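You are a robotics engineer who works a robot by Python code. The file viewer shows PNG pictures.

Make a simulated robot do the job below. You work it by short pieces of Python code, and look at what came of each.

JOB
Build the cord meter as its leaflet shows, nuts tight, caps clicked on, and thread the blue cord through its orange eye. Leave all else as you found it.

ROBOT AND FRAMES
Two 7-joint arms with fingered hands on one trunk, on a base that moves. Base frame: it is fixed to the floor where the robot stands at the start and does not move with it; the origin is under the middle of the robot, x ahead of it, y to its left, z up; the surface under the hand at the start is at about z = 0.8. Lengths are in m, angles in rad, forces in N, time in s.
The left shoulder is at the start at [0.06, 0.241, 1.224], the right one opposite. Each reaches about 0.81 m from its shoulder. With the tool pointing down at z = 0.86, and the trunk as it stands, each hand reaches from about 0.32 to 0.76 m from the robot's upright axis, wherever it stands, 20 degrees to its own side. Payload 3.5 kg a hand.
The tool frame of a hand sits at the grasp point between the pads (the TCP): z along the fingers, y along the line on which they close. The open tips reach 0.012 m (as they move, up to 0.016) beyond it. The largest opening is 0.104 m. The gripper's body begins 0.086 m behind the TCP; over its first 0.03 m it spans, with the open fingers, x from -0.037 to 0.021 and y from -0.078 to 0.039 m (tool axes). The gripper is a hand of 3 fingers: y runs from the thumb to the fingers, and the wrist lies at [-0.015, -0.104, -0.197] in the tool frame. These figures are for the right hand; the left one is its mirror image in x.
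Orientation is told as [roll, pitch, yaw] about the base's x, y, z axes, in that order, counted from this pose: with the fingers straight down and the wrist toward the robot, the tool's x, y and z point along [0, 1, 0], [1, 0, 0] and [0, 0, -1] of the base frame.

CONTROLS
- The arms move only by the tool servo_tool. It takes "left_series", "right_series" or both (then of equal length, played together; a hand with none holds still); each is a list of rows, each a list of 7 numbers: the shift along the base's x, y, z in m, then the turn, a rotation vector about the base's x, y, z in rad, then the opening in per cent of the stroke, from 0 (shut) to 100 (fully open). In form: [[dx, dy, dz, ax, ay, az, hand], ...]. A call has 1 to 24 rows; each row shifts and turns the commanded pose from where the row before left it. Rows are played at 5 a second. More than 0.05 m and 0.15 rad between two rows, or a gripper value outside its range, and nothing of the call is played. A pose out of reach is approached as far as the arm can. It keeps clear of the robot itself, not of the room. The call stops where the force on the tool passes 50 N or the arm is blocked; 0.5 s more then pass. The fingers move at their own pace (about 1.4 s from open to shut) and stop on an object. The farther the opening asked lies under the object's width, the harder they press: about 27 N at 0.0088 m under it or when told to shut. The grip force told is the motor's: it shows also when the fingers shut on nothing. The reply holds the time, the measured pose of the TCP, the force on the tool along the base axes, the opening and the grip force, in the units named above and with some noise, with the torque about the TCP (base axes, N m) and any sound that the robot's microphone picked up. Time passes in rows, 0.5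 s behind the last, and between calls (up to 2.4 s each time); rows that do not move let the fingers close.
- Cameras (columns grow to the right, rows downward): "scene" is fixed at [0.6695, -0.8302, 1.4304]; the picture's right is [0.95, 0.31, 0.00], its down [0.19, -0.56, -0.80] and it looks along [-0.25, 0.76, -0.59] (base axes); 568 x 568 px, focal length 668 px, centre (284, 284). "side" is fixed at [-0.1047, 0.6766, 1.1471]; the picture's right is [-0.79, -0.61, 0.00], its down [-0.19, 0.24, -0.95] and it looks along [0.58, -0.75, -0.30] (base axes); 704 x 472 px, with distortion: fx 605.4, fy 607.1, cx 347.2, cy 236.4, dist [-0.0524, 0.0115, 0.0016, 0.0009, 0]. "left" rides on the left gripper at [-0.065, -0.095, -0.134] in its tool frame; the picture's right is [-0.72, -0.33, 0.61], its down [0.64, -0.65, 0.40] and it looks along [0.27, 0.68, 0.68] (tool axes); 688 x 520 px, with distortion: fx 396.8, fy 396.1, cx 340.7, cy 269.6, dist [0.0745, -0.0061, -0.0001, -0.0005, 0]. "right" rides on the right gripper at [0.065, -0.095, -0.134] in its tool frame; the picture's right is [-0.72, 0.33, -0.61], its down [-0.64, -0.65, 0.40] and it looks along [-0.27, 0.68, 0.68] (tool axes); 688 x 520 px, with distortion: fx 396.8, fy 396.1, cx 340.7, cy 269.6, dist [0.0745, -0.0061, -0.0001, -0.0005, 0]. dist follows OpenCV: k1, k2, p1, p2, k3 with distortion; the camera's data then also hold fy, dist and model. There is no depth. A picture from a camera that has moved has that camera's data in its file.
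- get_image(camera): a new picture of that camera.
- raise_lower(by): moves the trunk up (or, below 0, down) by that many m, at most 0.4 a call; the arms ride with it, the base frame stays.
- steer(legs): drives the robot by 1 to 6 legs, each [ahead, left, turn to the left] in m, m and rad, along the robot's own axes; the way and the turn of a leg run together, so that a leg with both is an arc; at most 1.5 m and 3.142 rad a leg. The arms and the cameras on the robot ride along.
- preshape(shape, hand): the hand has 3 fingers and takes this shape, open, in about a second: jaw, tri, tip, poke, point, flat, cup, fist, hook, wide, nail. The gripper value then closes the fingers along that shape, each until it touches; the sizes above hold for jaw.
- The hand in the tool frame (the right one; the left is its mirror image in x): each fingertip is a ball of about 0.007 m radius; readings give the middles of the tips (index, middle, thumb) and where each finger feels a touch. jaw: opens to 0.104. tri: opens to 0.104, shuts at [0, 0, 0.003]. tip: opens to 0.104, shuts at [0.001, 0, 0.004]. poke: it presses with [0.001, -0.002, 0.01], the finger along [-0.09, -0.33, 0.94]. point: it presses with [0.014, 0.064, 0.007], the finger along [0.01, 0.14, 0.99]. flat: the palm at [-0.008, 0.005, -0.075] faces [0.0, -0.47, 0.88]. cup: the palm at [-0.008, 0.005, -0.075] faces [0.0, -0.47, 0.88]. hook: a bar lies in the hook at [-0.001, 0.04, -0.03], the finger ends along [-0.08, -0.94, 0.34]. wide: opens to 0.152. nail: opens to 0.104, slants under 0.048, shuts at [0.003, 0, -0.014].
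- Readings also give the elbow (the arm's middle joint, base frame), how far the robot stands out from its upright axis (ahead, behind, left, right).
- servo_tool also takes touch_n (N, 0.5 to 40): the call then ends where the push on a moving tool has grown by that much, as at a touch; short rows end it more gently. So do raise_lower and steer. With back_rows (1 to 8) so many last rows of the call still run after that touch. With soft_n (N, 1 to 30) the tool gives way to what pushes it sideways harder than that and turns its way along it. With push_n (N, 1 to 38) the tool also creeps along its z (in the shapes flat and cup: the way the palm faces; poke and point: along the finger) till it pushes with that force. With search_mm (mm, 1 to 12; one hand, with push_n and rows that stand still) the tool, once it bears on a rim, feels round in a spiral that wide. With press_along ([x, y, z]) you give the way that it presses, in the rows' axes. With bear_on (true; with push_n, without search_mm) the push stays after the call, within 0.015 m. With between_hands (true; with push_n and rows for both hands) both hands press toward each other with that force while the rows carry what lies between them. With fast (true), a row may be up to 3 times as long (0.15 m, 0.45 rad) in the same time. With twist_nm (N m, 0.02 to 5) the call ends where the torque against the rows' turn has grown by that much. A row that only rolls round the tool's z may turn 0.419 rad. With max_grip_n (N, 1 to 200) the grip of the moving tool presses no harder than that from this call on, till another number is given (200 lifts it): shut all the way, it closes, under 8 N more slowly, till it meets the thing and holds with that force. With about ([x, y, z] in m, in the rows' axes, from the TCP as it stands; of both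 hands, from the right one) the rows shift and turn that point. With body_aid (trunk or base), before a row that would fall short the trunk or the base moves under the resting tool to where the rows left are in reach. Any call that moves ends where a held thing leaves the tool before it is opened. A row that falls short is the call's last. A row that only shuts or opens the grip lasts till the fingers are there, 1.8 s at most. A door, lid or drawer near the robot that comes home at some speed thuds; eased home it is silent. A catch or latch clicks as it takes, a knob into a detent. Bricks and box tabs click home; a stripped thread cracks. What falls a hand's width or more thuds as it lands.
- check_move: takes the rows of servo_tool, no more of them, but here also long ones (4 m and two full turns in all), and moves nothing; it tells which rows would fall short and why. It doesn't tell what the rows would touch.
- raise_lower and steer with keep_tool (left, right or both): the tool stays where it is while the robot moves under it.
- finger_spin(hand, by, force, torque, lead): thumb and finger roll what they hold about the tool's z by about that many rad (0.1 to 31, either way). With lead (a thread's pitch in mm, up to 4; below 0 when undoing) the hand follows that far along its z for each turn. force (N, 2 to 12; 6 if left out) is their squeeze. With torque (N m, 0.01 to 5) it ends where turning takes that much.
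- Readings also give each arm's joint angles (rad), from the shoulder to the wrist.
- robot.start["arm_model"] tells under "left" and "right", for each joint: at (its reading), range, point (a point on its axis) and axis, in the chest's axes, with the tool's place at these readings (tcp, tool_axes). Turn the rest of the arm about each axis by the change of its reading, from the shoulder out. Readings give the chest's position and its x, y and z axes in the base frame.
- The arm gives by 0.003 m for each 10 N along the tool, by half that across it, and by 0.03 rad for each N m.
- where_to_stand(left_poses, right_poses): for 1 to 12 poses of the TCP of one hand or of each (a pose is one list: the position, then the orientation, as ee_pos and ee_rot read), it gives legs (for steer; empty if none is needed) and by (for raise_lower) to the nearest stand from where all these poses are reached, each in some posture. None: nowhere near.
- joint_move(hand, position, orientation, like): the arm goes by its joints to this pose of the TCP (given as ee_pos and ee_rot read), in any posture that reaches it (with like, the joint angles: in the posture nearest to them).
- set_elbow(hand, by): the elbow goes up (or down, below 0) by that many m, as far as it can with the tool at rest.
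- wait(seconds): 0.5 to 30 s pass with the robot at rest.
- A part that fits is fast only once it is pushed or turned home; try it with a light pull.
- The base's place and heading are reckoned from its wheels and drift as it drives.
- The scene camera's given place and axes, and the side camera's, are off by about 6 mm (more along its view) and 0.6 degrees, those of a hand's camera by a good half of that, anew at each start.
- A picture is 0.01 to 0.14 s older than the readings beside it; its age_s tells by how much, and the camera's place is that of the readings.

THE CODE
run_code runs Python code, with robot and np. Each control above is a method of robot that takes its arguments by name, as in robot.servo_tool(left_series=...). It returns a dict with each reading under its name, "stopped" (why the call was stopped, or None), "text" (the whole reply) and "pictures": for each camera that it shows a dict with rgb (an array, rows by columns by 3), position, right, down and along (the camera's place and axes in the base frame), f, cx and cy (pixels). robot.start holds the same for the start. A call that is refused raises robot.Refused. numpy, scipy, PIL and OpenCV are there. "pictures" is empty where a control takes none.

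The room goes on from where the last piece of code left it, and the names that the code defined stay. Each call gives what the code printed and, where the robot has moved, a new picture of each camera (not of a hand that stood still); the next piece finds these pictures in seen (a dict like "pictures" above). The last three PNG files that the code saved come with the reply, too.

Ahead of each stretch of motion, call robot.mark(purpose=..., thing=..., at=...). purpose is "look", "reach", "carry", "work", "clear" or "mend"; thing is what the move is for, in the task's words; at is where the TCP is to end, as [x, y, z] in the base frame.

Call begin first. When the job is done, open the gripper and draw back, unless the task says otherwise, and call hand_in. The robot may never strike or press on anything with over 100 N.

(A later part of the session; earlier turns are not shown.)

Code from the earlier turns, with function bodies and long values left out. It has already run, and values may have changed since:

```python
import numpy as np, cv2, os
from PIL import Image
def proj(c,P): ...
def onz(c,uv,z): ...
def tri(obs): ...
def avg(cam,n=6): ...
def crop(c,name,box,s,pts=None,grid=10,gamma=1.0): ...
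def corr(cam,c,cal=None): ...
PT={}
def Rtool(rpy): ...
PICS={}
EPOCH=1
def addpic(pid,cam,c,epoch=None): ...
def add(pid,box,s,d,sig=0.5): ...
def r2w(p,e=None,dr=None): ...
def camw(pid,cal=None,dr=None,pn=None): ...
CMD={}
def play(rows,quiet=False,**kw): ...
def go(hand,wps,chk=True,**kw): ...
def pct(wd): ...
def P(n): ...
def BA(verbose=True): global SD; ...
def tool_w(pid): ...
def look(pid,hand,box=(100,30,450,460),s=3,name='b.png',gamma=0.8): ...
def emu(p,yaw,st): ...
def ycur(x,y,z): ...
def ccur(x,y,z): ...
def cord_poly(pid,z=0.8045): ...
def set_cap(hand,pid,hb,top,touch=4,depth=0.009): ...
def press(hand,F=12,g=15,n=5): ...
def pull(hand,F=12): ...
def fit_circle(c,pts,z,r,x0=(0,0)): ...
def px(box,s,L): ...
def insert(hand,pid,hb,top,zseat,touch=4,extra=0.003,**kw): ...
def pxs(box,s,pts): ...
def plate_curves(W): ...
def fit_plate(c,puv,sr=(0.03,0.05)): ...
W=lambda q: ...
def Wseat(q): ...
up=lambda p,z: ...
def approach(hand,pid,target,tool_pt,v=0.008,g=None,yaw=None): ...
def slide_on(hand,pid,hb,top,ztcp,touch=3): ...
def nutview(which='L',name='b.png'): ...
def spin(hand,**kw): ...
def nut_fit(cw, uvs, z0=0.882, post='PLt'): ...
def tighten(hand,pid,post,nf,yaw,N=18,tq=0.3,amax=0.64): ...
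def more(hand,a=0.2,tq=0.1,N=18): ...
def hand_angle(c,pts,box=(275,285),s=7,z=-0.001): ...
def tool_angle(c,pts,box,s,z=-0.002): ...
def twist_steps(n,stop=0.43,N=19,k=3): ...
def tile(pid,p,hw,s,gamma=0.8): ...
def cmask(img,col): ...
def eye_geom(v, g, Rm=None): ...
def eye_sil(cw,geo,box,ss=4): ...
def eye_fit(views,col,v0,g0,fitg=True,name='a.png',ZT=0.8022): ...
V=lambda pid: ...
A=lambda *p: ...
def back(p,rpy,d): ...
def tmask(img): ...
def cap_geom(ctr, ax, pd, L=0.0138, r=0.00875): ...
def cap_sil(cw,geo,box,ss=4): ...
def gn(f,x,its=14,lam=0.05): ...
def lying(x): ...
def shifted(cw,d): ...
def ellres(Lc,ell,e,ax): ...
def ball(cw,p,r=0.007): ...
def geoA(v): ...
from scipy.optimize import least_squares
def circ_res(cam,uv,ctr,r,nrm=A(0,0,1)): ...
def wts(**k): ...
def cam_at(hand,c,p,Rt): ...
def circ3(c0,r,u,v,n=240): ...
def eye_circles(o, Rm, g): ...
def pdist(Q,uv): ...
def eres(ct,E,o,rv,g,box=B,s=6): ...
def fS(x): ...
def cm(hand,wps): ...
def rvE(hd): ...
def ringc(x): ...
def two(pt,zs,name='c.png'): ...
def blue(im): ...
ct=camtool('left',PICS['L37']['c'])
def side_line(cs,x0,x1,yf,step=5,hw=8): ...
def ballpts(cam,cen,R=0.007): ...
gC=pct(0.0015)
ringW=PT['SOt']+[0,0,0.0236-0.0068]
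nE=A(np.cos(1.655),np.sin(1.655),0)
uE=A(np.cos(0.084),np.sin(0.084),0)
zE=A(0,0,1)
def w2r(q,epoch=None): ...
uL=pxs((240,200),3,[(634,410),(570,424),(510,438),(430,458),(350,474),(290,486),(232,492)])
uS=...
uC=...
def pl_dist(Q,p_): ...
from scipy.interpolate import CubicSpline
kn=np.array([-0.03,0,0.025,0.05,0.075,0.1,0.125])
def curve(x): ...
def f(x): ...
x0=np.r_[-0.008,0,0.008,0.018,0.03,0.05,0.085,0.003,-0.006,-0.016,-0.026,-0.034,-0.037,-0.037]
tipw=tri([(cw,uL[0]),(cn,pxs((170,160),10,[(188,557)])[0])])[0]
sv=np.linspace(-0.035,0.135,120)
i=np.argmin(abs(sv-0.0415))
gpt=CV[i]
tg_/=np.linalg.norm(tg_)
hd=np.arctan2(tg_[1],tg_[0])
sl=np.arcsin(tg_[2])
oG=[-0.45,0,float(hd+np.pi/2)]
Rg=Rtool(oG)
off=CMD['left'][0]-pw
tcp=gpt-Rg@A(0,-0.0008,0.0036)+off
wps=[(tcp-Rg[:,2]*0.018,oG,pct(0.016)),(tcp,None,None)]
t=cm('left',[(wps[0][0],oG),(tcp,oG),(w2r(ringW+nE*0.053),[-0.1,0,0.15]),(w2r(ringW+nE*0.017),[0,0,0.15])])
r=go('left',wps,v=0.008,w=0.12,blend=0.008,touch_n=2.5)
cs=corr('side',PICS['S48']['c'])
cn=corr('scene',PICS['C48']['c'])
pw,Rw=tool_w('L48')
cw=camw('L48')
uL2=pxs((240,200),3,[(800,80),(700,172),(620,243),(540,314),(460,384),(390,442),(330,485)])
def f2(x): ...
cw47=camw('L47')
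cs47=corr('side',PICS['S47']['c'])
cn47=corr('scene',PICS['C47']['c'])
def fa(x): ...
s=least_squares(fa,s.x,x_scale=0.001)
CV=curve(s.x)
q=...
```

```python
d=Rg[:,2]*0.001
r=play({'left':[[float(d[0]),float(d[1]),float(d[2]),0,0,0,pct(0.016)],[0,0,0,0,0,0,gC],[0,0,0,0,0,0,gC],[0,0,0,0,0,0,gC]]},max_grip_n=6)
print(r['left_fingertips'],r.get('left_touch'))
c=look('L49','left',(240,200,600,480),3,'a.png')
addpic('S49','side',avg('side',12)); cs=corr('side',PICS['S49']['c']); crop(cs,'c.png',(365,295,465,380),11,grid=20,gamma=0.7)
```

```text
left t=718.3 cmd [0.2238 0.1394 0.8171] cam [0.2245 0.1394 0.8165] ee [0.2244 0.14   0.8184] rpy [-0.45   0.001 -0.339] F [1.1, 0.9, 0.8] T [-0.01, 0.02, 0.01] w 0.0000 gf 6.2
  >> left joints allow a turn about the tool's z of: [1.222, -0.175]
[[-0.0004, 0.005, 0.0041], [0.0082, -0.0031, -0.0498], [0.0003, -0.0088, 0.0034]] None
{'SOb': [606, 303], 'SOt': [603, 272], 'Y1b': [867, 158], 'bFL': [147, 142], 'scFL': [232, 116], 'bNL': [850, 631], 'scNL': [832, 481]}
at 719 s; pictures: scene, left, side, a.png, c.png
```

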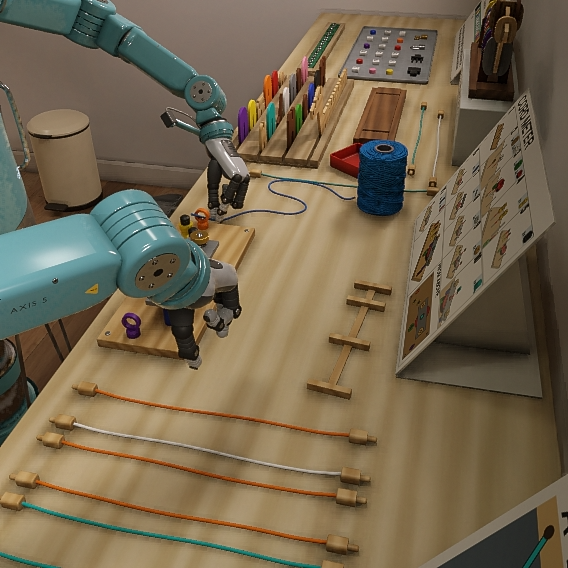

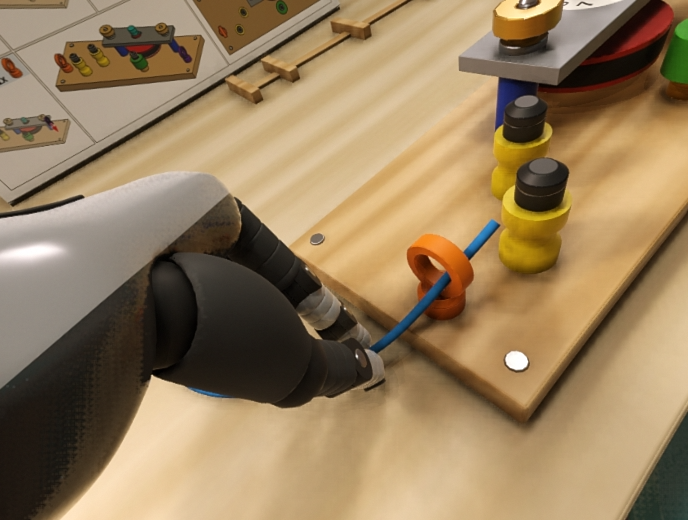

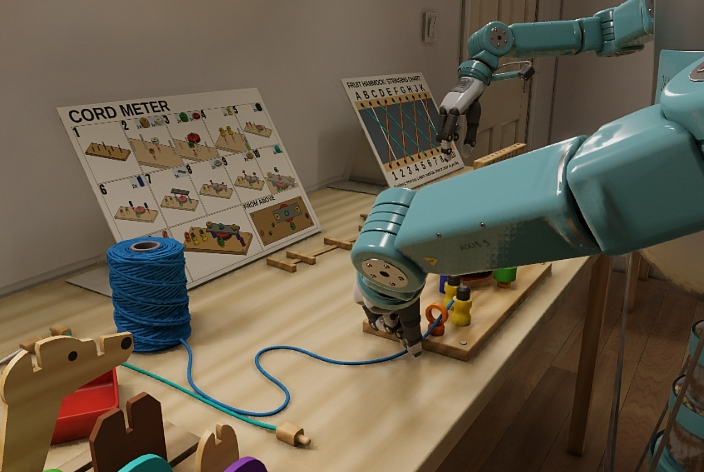

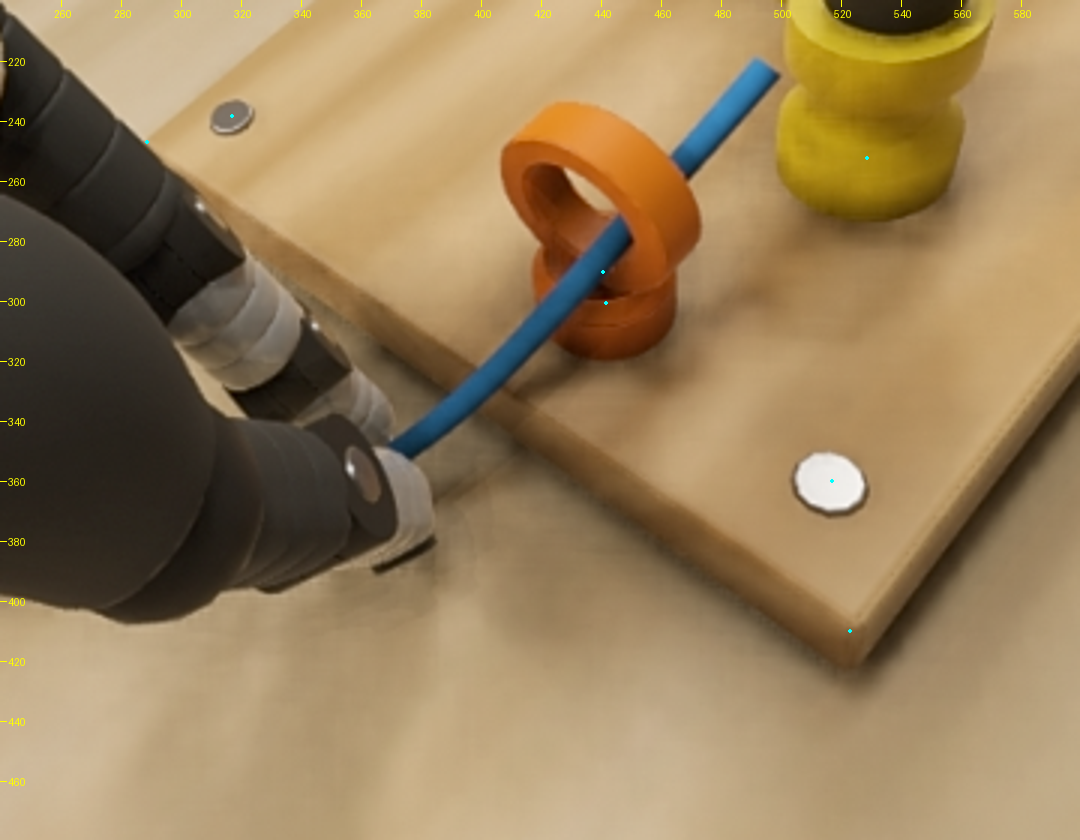

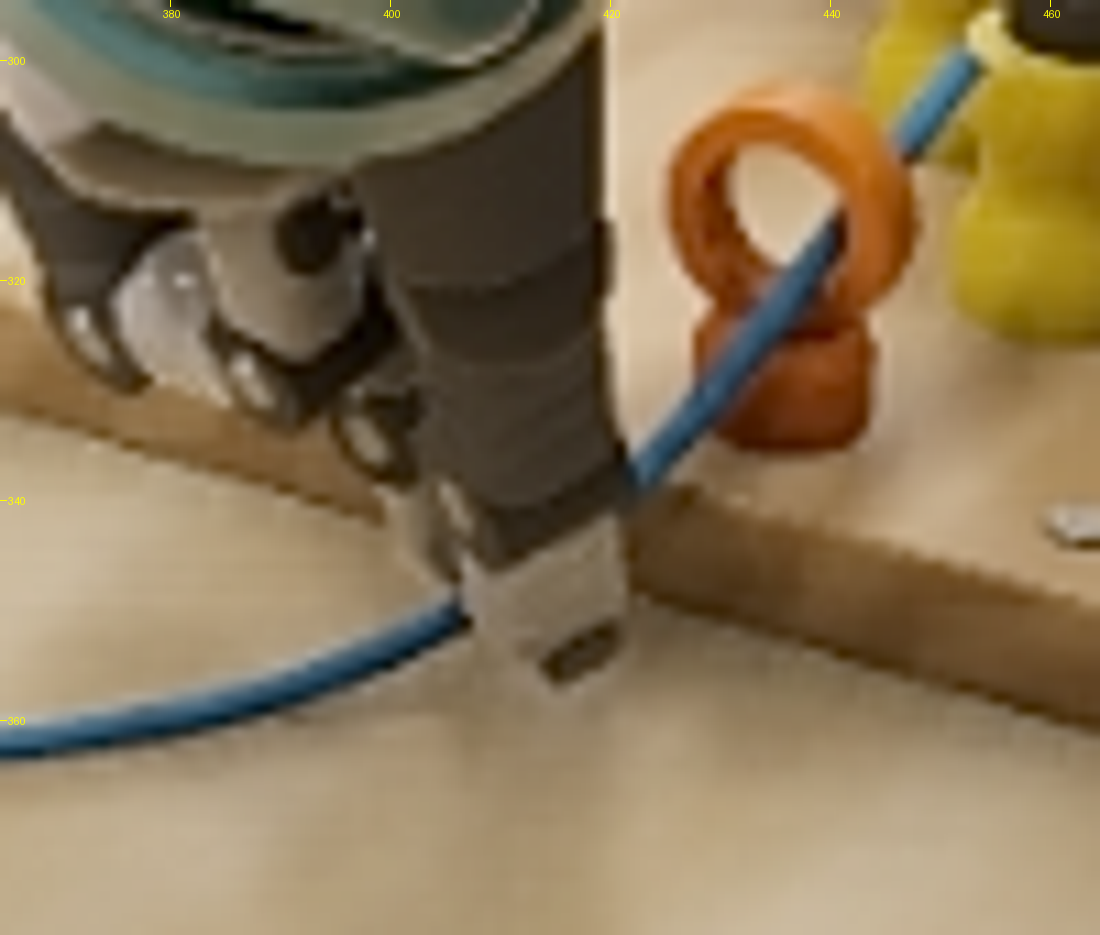

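```python
robot.mark(purpose='work',thing='blue cord',at=[0.2125,0.114,0.842])
bT=A(0,-0.0015,0.0037); off=A(0.0,0.0012,0.0005)
o1=[-0.28,0,0.31]; W1=ringW+nE*0.050-uE*0.002-zE*0.006-Rtool(o1)@bT+off
mid=(CMD['left'][0]+W1)/2+nE*0.001
r=go('left',[(mid,[-0.37,0,-0.02],None),(W1,o1,None)],v=0.005,w=0.1,blend=0.01,max_grip_n=6,touch_n=2.5)
print(r['left_fingertips'],r.get('left_touch'))
c=look('L50','left',(300,200,688,480),3,'a.png')
addpic('S50','side',avg('side',12)); cs=corr('side',PICS['S50']['c']); crop(cs,'c.png',(330,280,480,390),8,grid=20,gamma=0.7)
addpic('C50','scene',avg('scene',12)); cn=corr('scene',PICS['C50']['c']); crop(cn,'b.png',(170,180,250,245),13,grid=10,gamma=0.7)
```

```text
left t=720.8 cmd [0.2082 0.1466 0.8396] cam [0.2097 0.1477 0.8389] ee [0.2094 0.1482 0.8404] rpy [-0.286  0.003  0.308] F [0.1, -0.4, 0.5] T [0.03, 0.0, -0.02] w 0.0000 gf 5.6
  >> left joints allow a turn about the tool's z of: [0.524, -2.269]
[[-0.0019, 0.0051, 0.0054], [0.0086, -0.0018, -0.0586], [0.0003, -0.0088, 0.0034]] None
{'SOb': [541, 411], 'SOt': [534, 387], 'Y1b': [928, 407], 'Y2b': [1105, 150], 'bFL': [285, 53], 'scFL': [361, 60], 'Y1t': [965, 240], 'bNL': [527, 811], 'scNL': [606, 688]}
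at 721 s; pictures: scene, left, side, a.png, c.png, b.png
```

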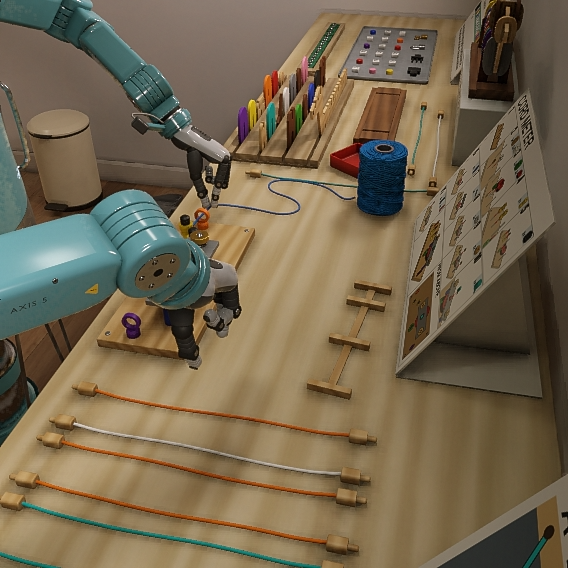

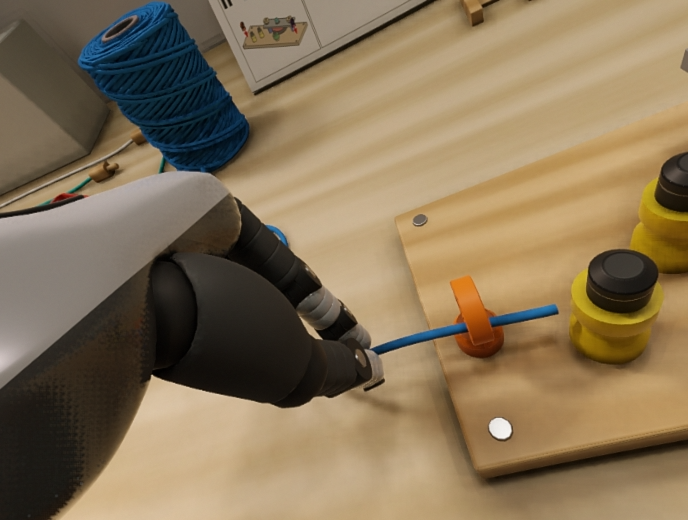

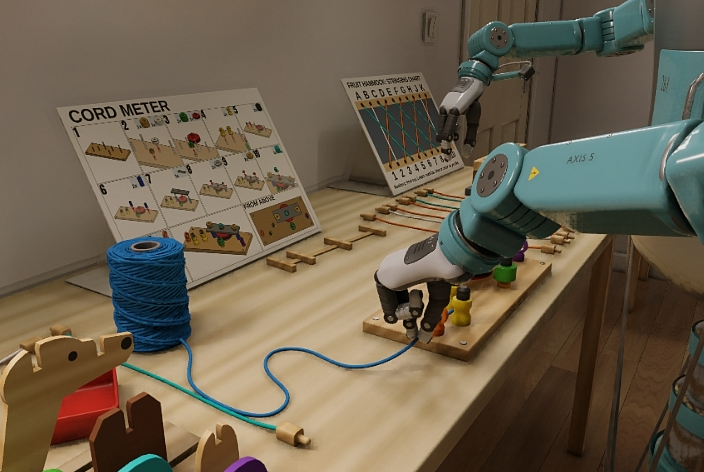

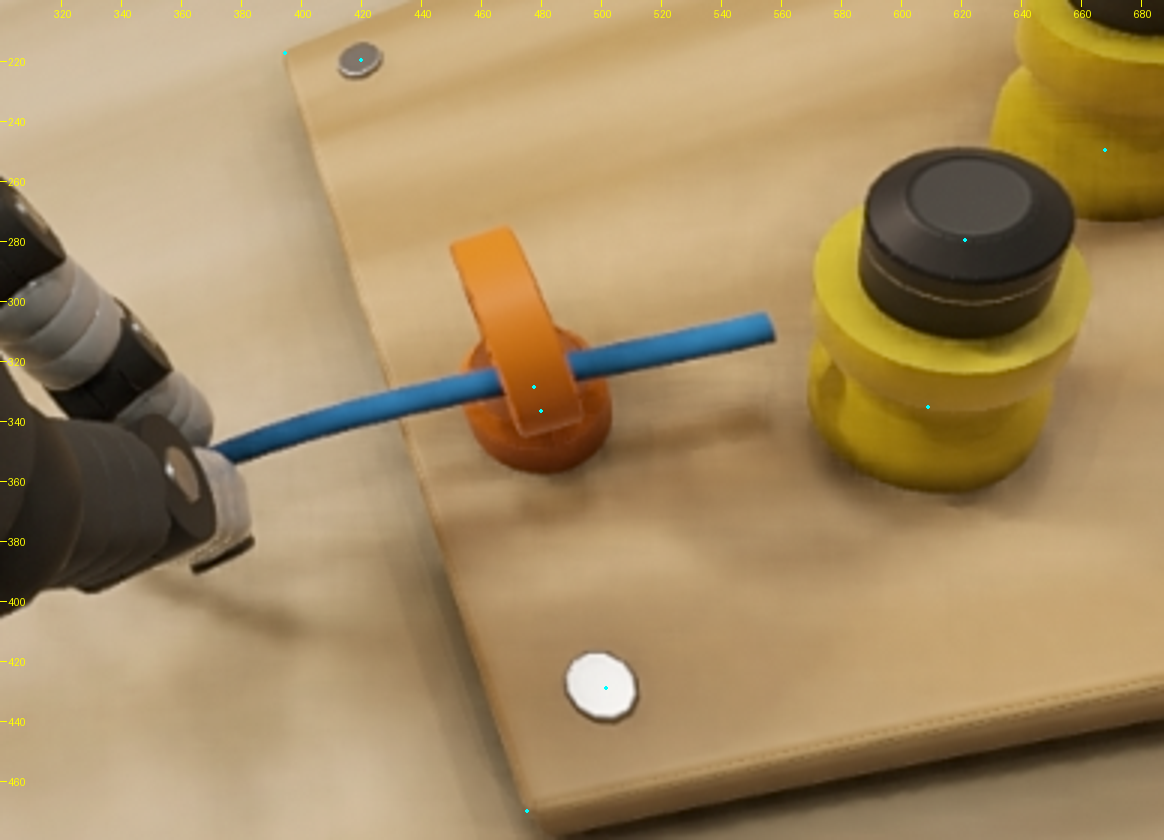

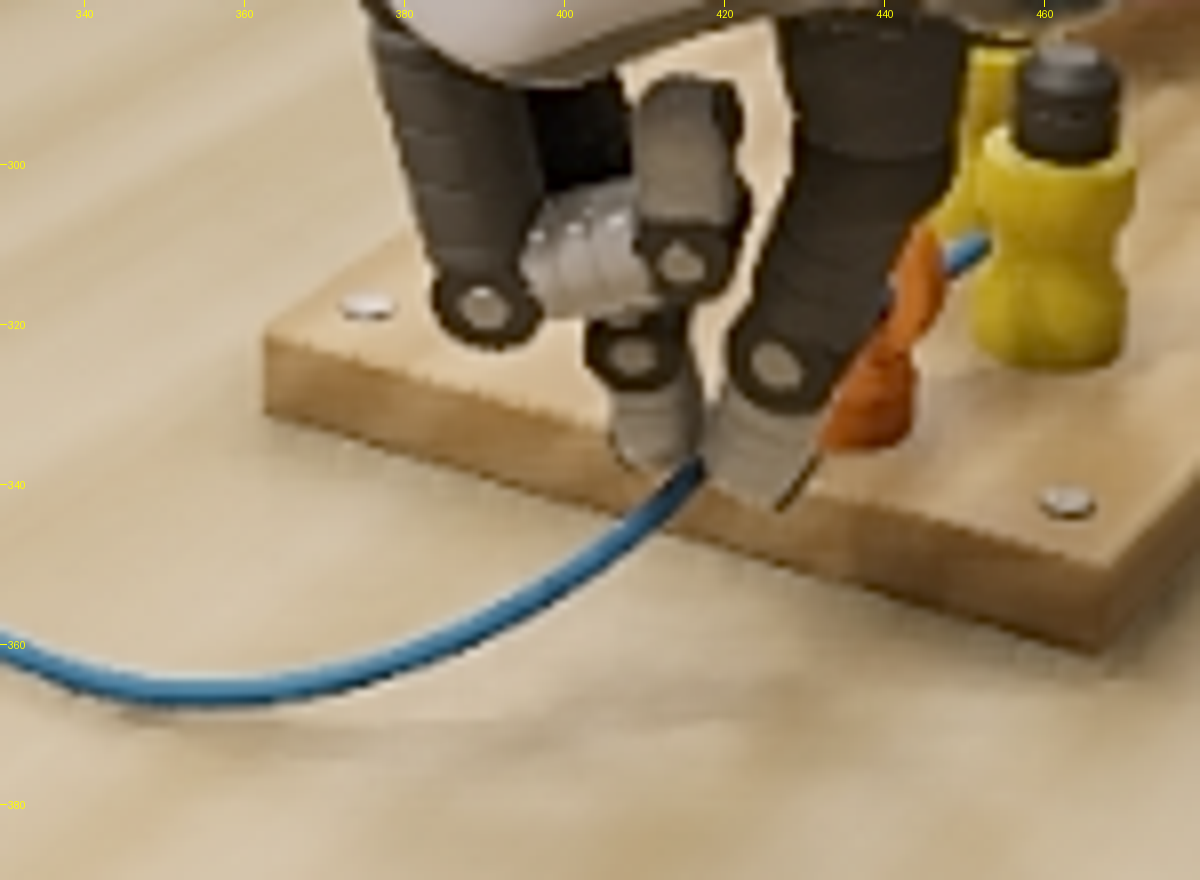

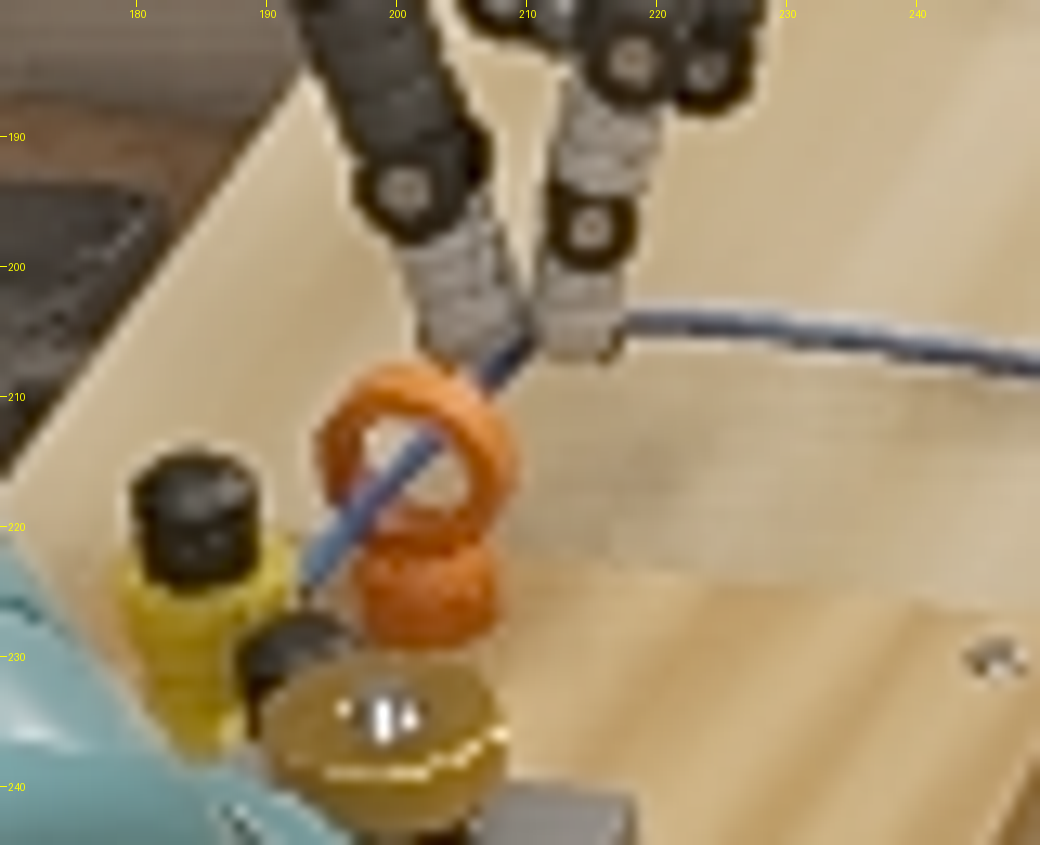

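```python
c=avg('left',4)
Image.fromarray(c['rgb']).resize((1376,1040),Image.BICUBIC).save('a.png')
cn=corr('scene',avg('scene',10)); u=proj(cn,[ringW])[0]
crop(cn,'b.png',(u[0]-50,u[1]-50,u[0]+50,u[1]+50),10,grid=10,gamma=0.7)
cs=corr('side',avg('side',10)); us=proj(cs,[ringW])[0]
crop(cs,'c.png',(us[0]-70,us[1]-50,us[0]+70,us[1]+50),8,grid=10,gamma=0.7)
print(u,us,bT,gC)
```

```text
[201.6499 215.3655] [436.085  313.4588] [ 0.     -0.0015  0.0037] 1.4423076923076923
at 721 s; pictures: a.png, b.png, c.png
```

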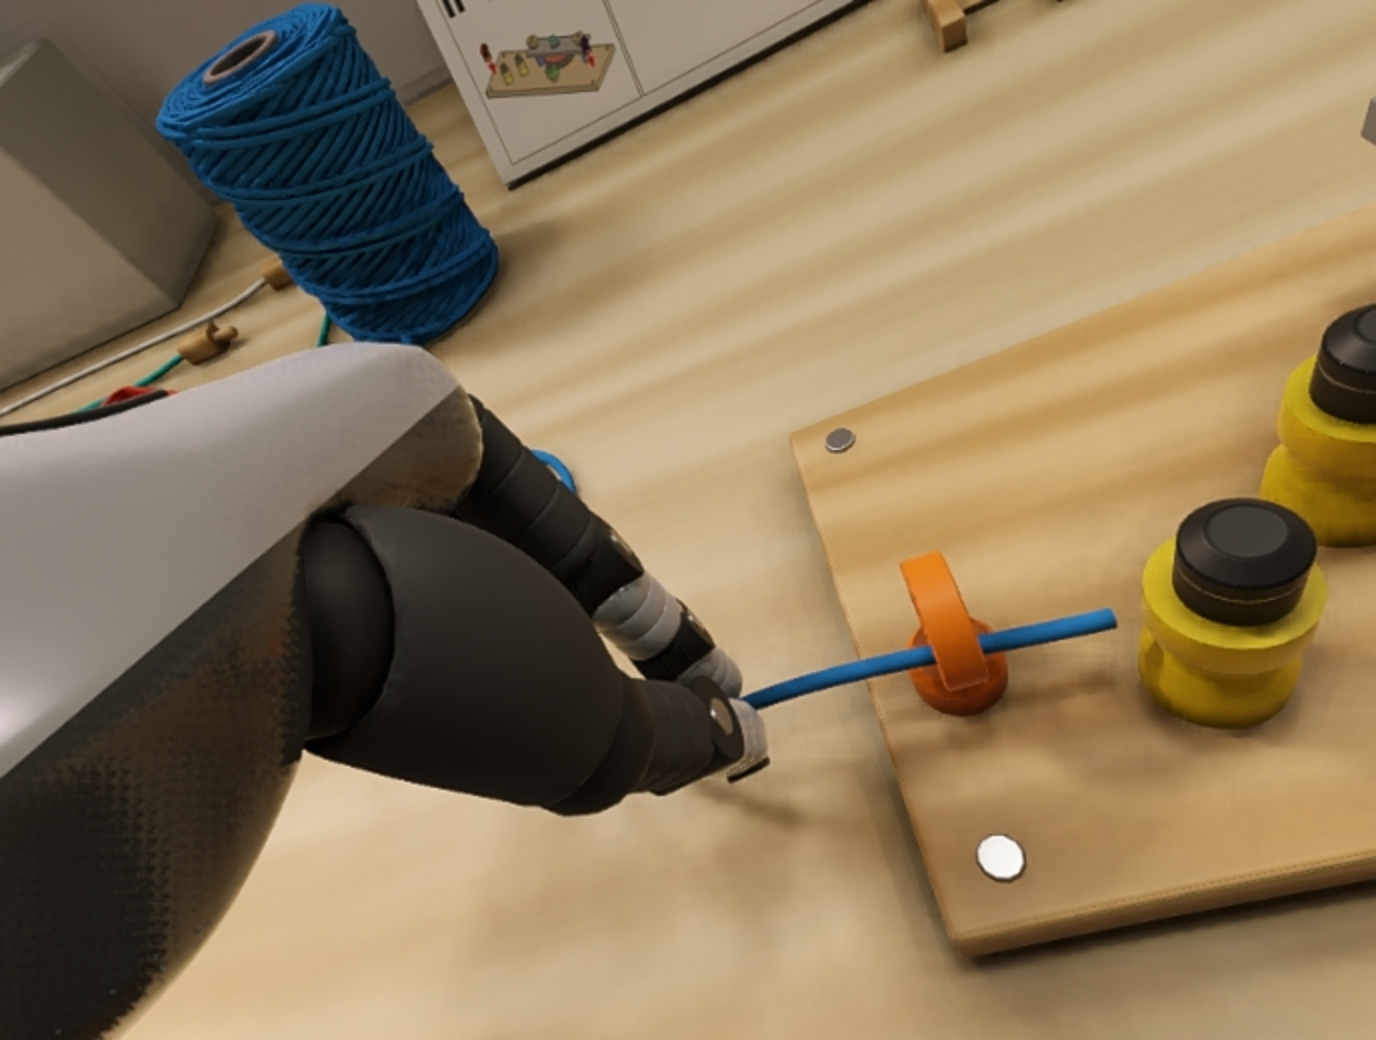

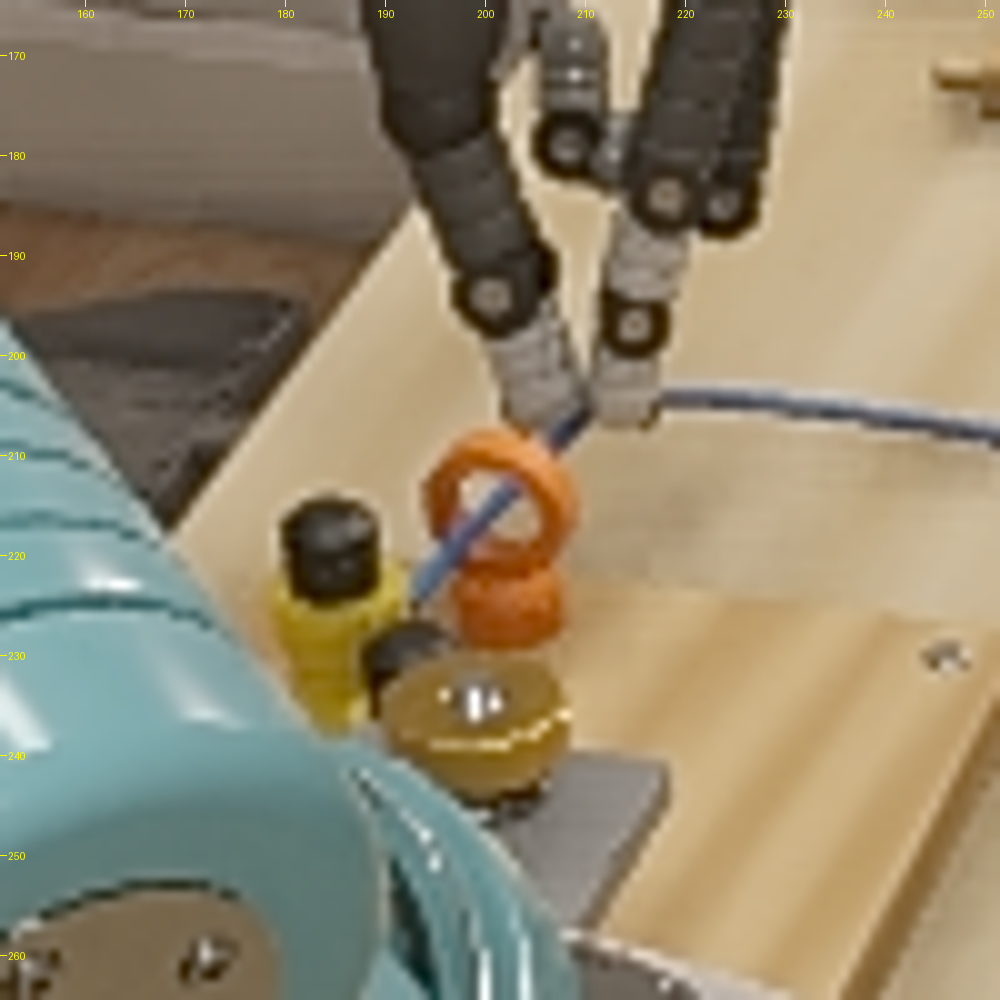

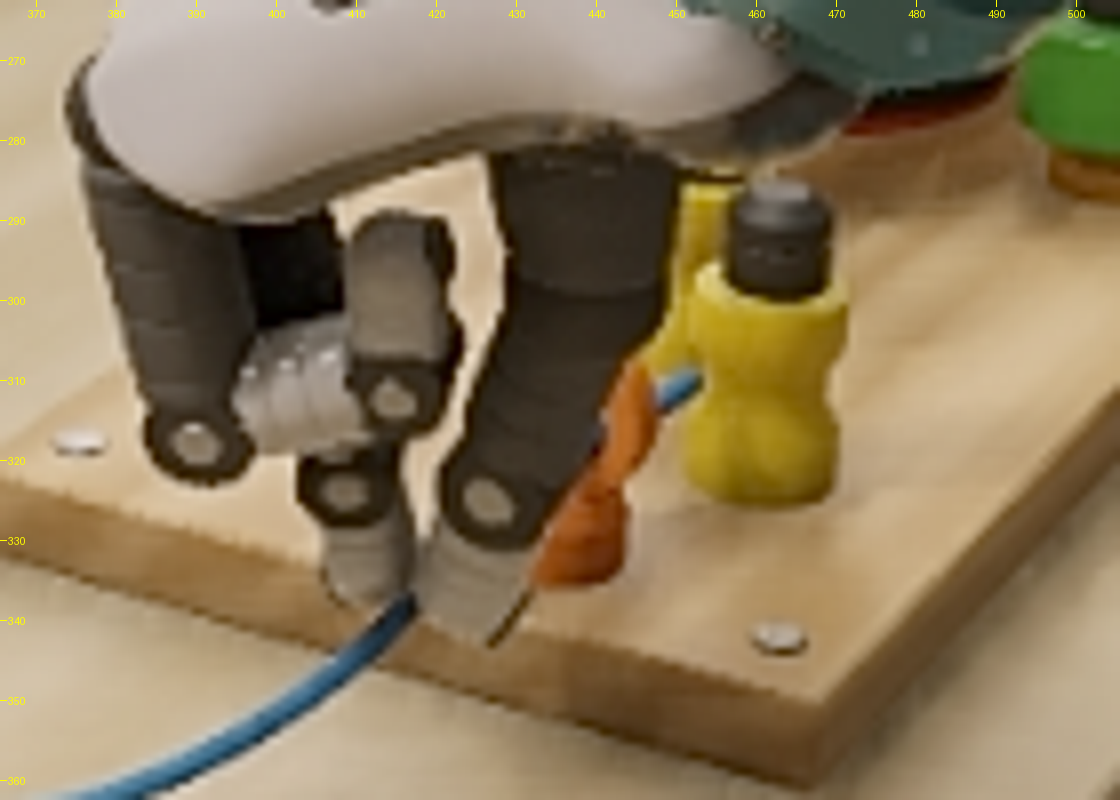

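```python
cl=camw('L50')
def rf(p): 
    d=np.array(p)-ringW; return (np.array([d@nE,d@uE,d[2]])*1000).round(1)
tipL=np.array([1113/2-.5,618/2-.5]); tipS=np.array([700/8-.5+366,380/8-.5+263]); tipC=np.array([418/10-.5+152,597/10-.5+165])
for ob in ([(cl,tipL),(cs,tipS),(cn,tipC)],[(cl,tipL),(cn,tipC)],[(cs,tipS),(cn,tipC)]):
    p,r=tri(ob); print(rf(p),r)
print('ring in L',proj(cl,[ringW])*2)
# other points on the cord in the hand picture at height of ring
for uv in [(750,703),(830,678),(920,657),(1000,640),(1113,618)]:
    print(uv,[rf(onz(cl,np.array(uv)/2-.5,z)) for z in (0.838,0.8415)])
p,Rt=CMD['left']; print(rf(p+Rt@bT))
print(P['scFL'] if 'scFL' in P else None, proj(cl,[PT[k] for k in ('scFL','scNL')])*2 if 'scFL' in PT else list(PT)[:50])
```

```text
[-27.4  -8.2  -3.6] [array([-0.9,  0.1]), array([-1.3, -0.3]), array([-1. ,  0.2])]
[-27.3  -7.3  -3.6] [array([-2.5, -1.7]), array([-0.5,  0.2])]
[-26.9  -8.3  -3.7] [array([-1.4, -0.1]), array([-1. ,  0.1])]
ring in L [[943.3352 618.1682]]
(750, 703) [array([42.9, -2.8, -3.5]), array([42.1, -4.7, -0. ])]
(830, 678) [array([25.3, -2.9, -3.5]), array([24.9, -4.8, -0. ])]
(920, 657) [array([ 7. , -4.4, -3.5]), array([ 7. , -6.3, -0. ])]
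(1000, 640) [array([-8.2, -6. , -3.5]), array([-7.8, -7.8, -0. ])]
(1113, 618) [array([-27.7,  -8.3,  -3.5]), array([-26.8, -10.1,  -0. ])]
[51.2 -1.9 -5.5]
Traceback (most recent call last):
  File "code252", line 13, in <module>
    print(P['scFL'] if 'scFL' in P else None, proj(cl,[PT[k] for k in ('scFL','scNL')])*2 if 'scFL' in PT else list(PT)[:50])
                       ^^^^^^^^^^^
TypeError: argument of type 'function' is not iterable
at 721 s; pictures: none, as the robot has not moved
```

```python
def tcp_for(al,sd,dz,rpy):
    return w2r(ringW+nE*al+uE*sd+np.array([0,0,dz]))-Rtool(rpy)@bT
p0,R0c=CMD['left']
print('now',rf(r2w(p0+R0c@bT,EPOCH)))
rp=[-0.28,0,0.43]
q1=tcp_for(0.044,0.003,-0.003,rp); q2=tcp_for(0.019,0.003,-0.003,rp)
print(q1,q2,cm('left',[(q1,rp),(q2,rp)]))
robot.mark(purpose='work',thing='blue cord',at=[float(x) for x in q2])
r=go('left',[(q1,rp,None)],v=0.003,w=0.04,touch_n=2.5)
c=avg('left',3)
Image.fromarray(c['rgb']).resize((1376,1040),Image.BICUBIC).save('a.png')
cn=corr('scene',avg('scene',10)); u=proj(cn,[ringW])[0]
crop(cn,'b.png',(152,165,252,265),10,grid=10,gamma=0.7)
cs=corr('side',avg('side',10))
crop(cs,'c.png',(366,263,506,363),8,grid=10,gamma=0.7)
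addpic('L51','left',c)
```

```text
now [49.2 -2.5 -5.5]
[0.214  0.142  0.8421] [0.2161 0.1171 0.8421] every row is in reach
left t=722.1 cmd [0.214  0.142  0.8421] cam [0.2138 0.1428 0.8399] ee [0.215  0.1433 0.843 ] rpy [-0.278  0.003  0.426] F [0.7, 0.0, -0.3] T [0.0, -0.02, -0.03] w 0.0000 gf 5.9
  >> left joints allow a turn about the tool's z of: [0.698, -2.094]
at 722 s; pictures: scene, left, side, a.png, b.png, c.png
```

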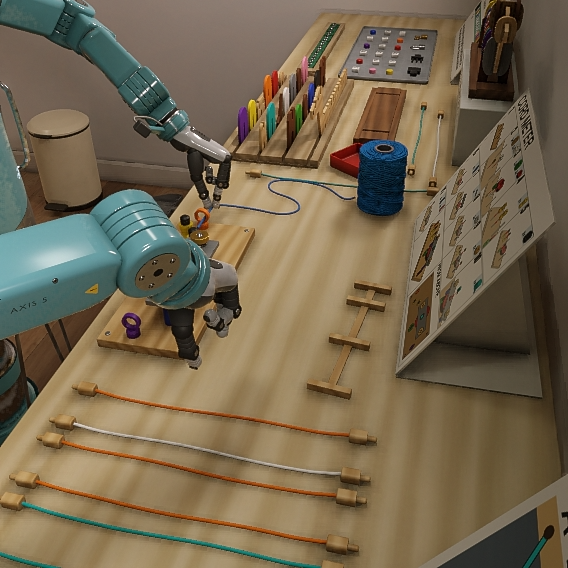

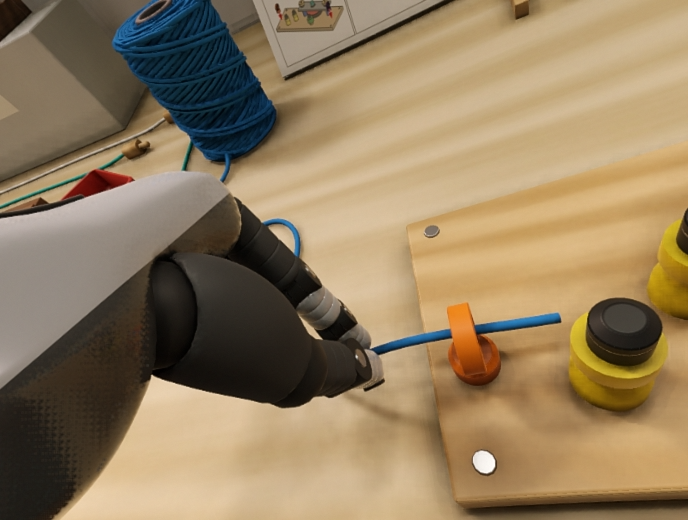

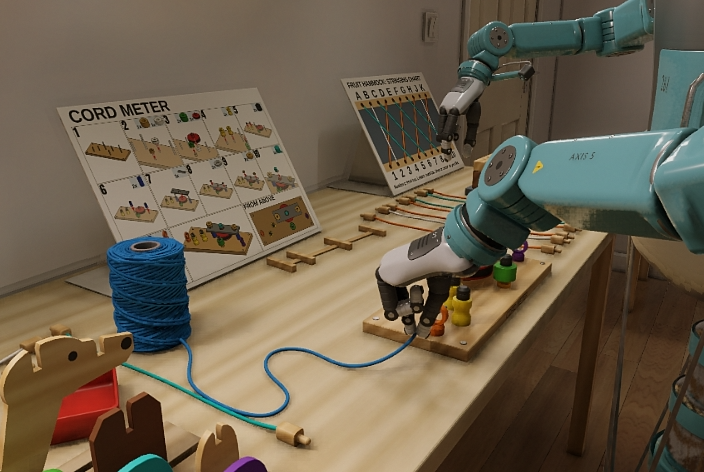

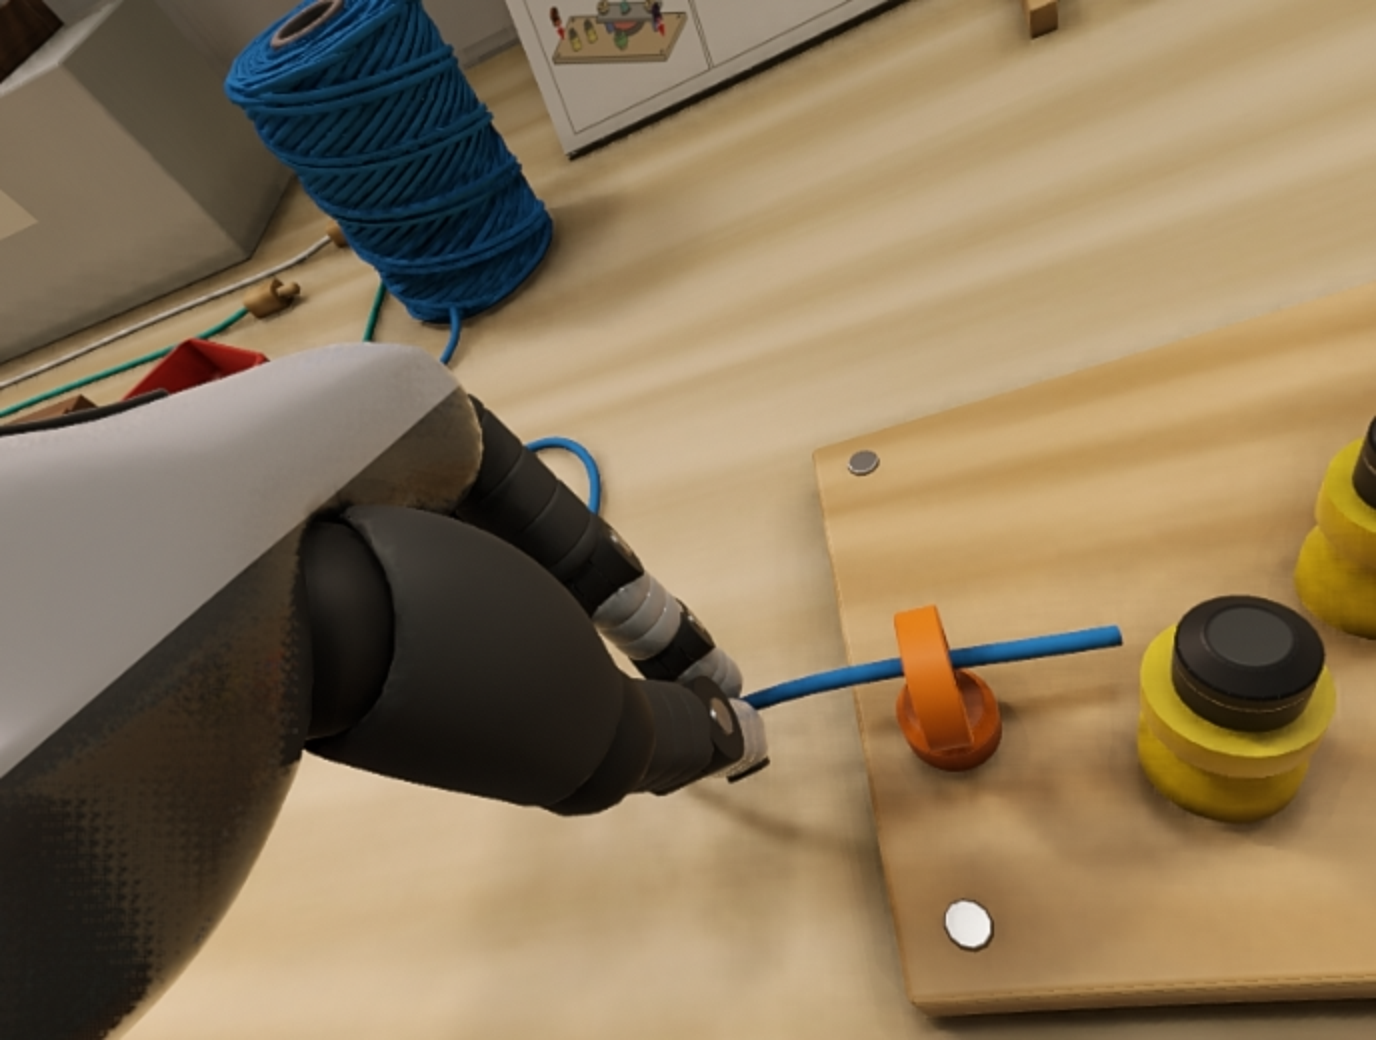

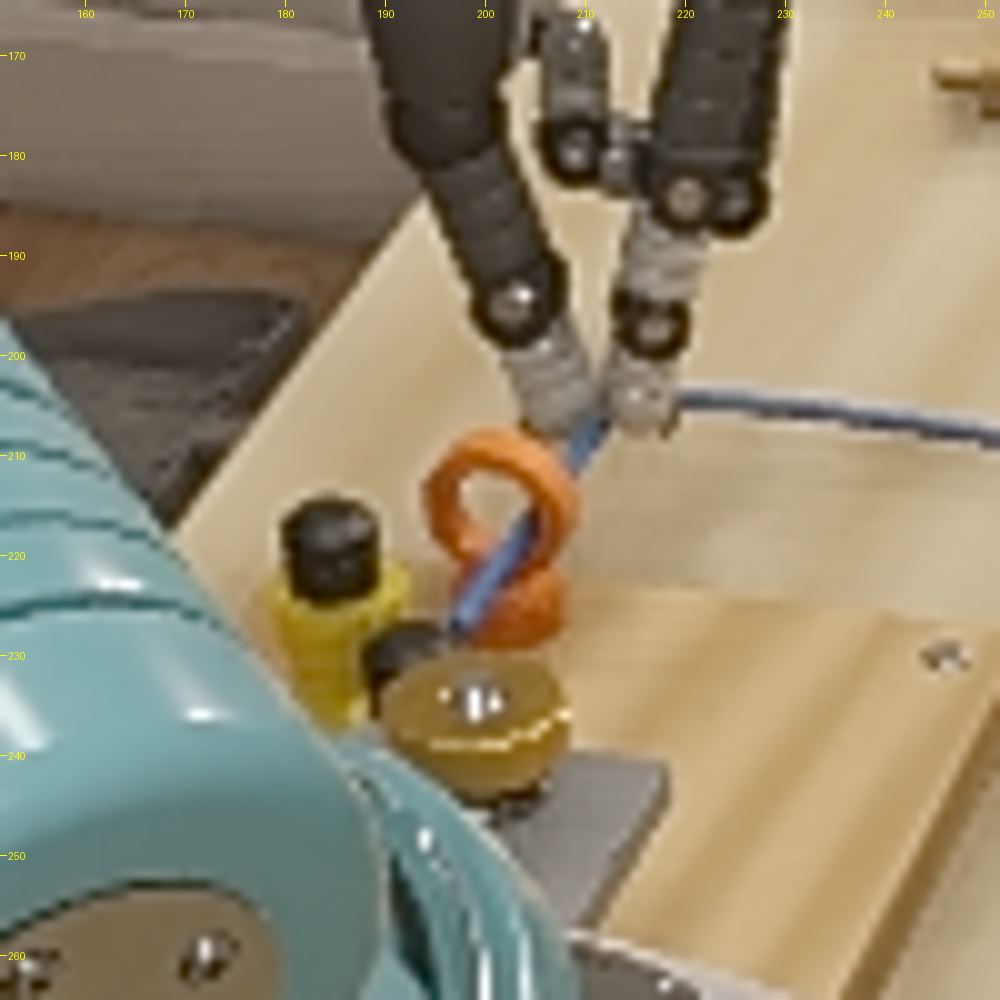

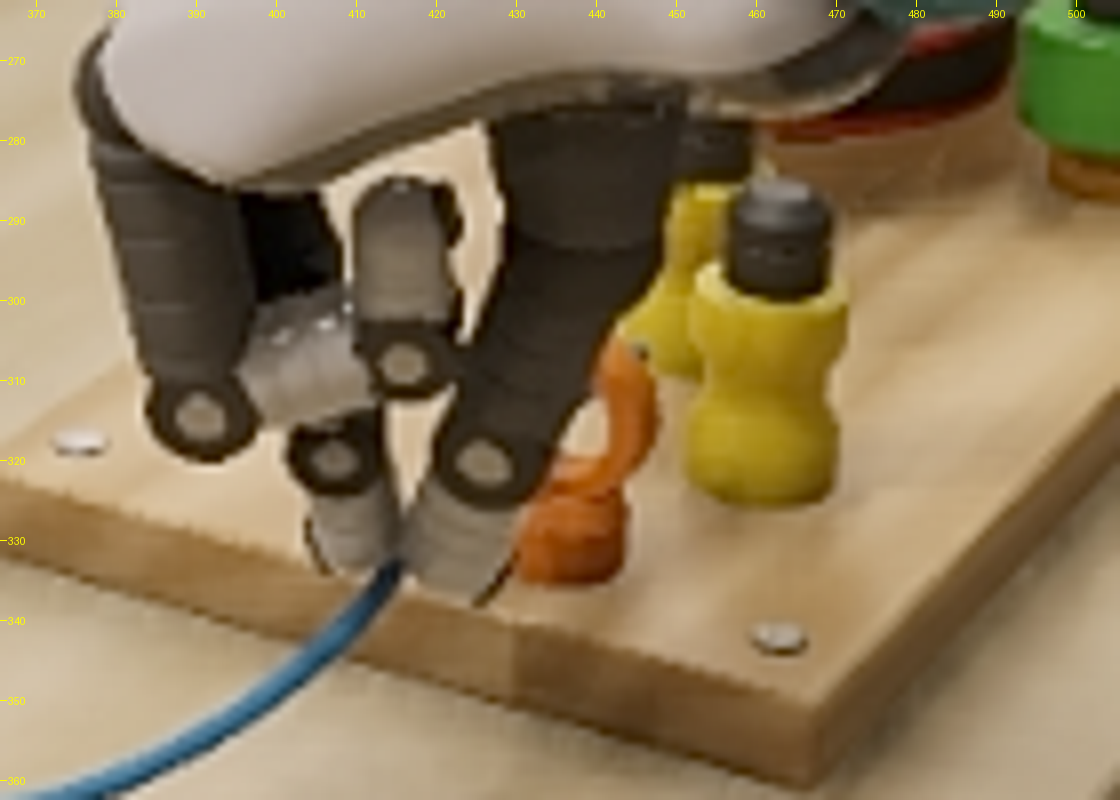

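```python
cl=camw('L51')
tipL=np.array([1120/2-.5,635/2-.5]); tipS=np.array([640/8-.5+366,350/8-.5+263]); tipC=np.array([460/10-.5+152,628/10-.5+165])
for ob in ([(cl,tipL),(cs,tipS),(cn,tipC)],[(cl,tipL),(cn,tipC)],[(cs,tipS),(cn,tipC)]):
    p,r=tri(ob); print(rf(p),r)
print('ring in L',proj(cl,[ringW])*2)
for uv in [(750,703),(830,678),(900,666),(955,658),(1120,635)]:
    print(uv,[rf(onz(cl,np.array(uv)/2-.5,z)) for z in (0.838,0.8415)])
```

```text
[-33.5   2.8  -4.5] [array([-1.1, -2. ]), array([-0. ,  0.3]), array([-0.4,  0. ])]
[-33.4   2.7  -4.9] [array([-1.7, -1.4]), array([-0.4,  0.2])]
[-33.8   3.2  -4.3] [array([-0.3, -0. ]), array([-0.2,  0. ])]
ring in L [[929.0308 668.4661]]
(750, 703) [array([37.6,  2.3, -3.5]), array([36.6,  0.5, -0. ])]
(830, 678) [array([20. ,  4.3, -3.5]), array([19.3,  2.5, -0. ])]
(900, 666) [array([ 5.7,  3.8, -3.5]), array([ 5.3,  2. , -0. ])]
(955, 658) [array([-4.9,  3.2, -3.5]), array([-5. ,  1.4, -0. ])]
(1120, 635) [array([-33.4,   1.4,  -3.5]), array([-32.8,  -0.4,  -0. ])]
at 722 s; pictures: none, as the robot has not moved
```

```python
r=go('left',[(q2,rp,None)],v=0.006,w=0.04,touch_n=2.5)
c=avg('left',3)
Image.fromarray(c['rgb']).resize((1376,1040),Image.BICUBIC).save('a.png')
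cn=corr('scene',avg('scene',10))
crop(cn,'b.png',(152,165,252,265),10,grid=10,gamma=0.7)
cs=corr('side',avg('side',10))
crop(cs,'c.png',(366,263,506,363),8,grid=10,gamma=0.7)
addpic('L52','left',c)
```

```text
left t=723.9 cmd [0.2161 0.1171 0.8421] cam [0.2157 0.1172 0.8411] ee [0.2169 0.1179 0.8424] rpy [-0.28   0.003  0.425] F [-0.1, 0.6, -0.8] T [0.01, 0.01, 0.02] w 0.0000 gf 6.2
  >> left joints allow a turn about the tool's z of: [0.698, -1.92]
at 724 s; pictures: scene, left, side, a.png, b.png, c.png
```

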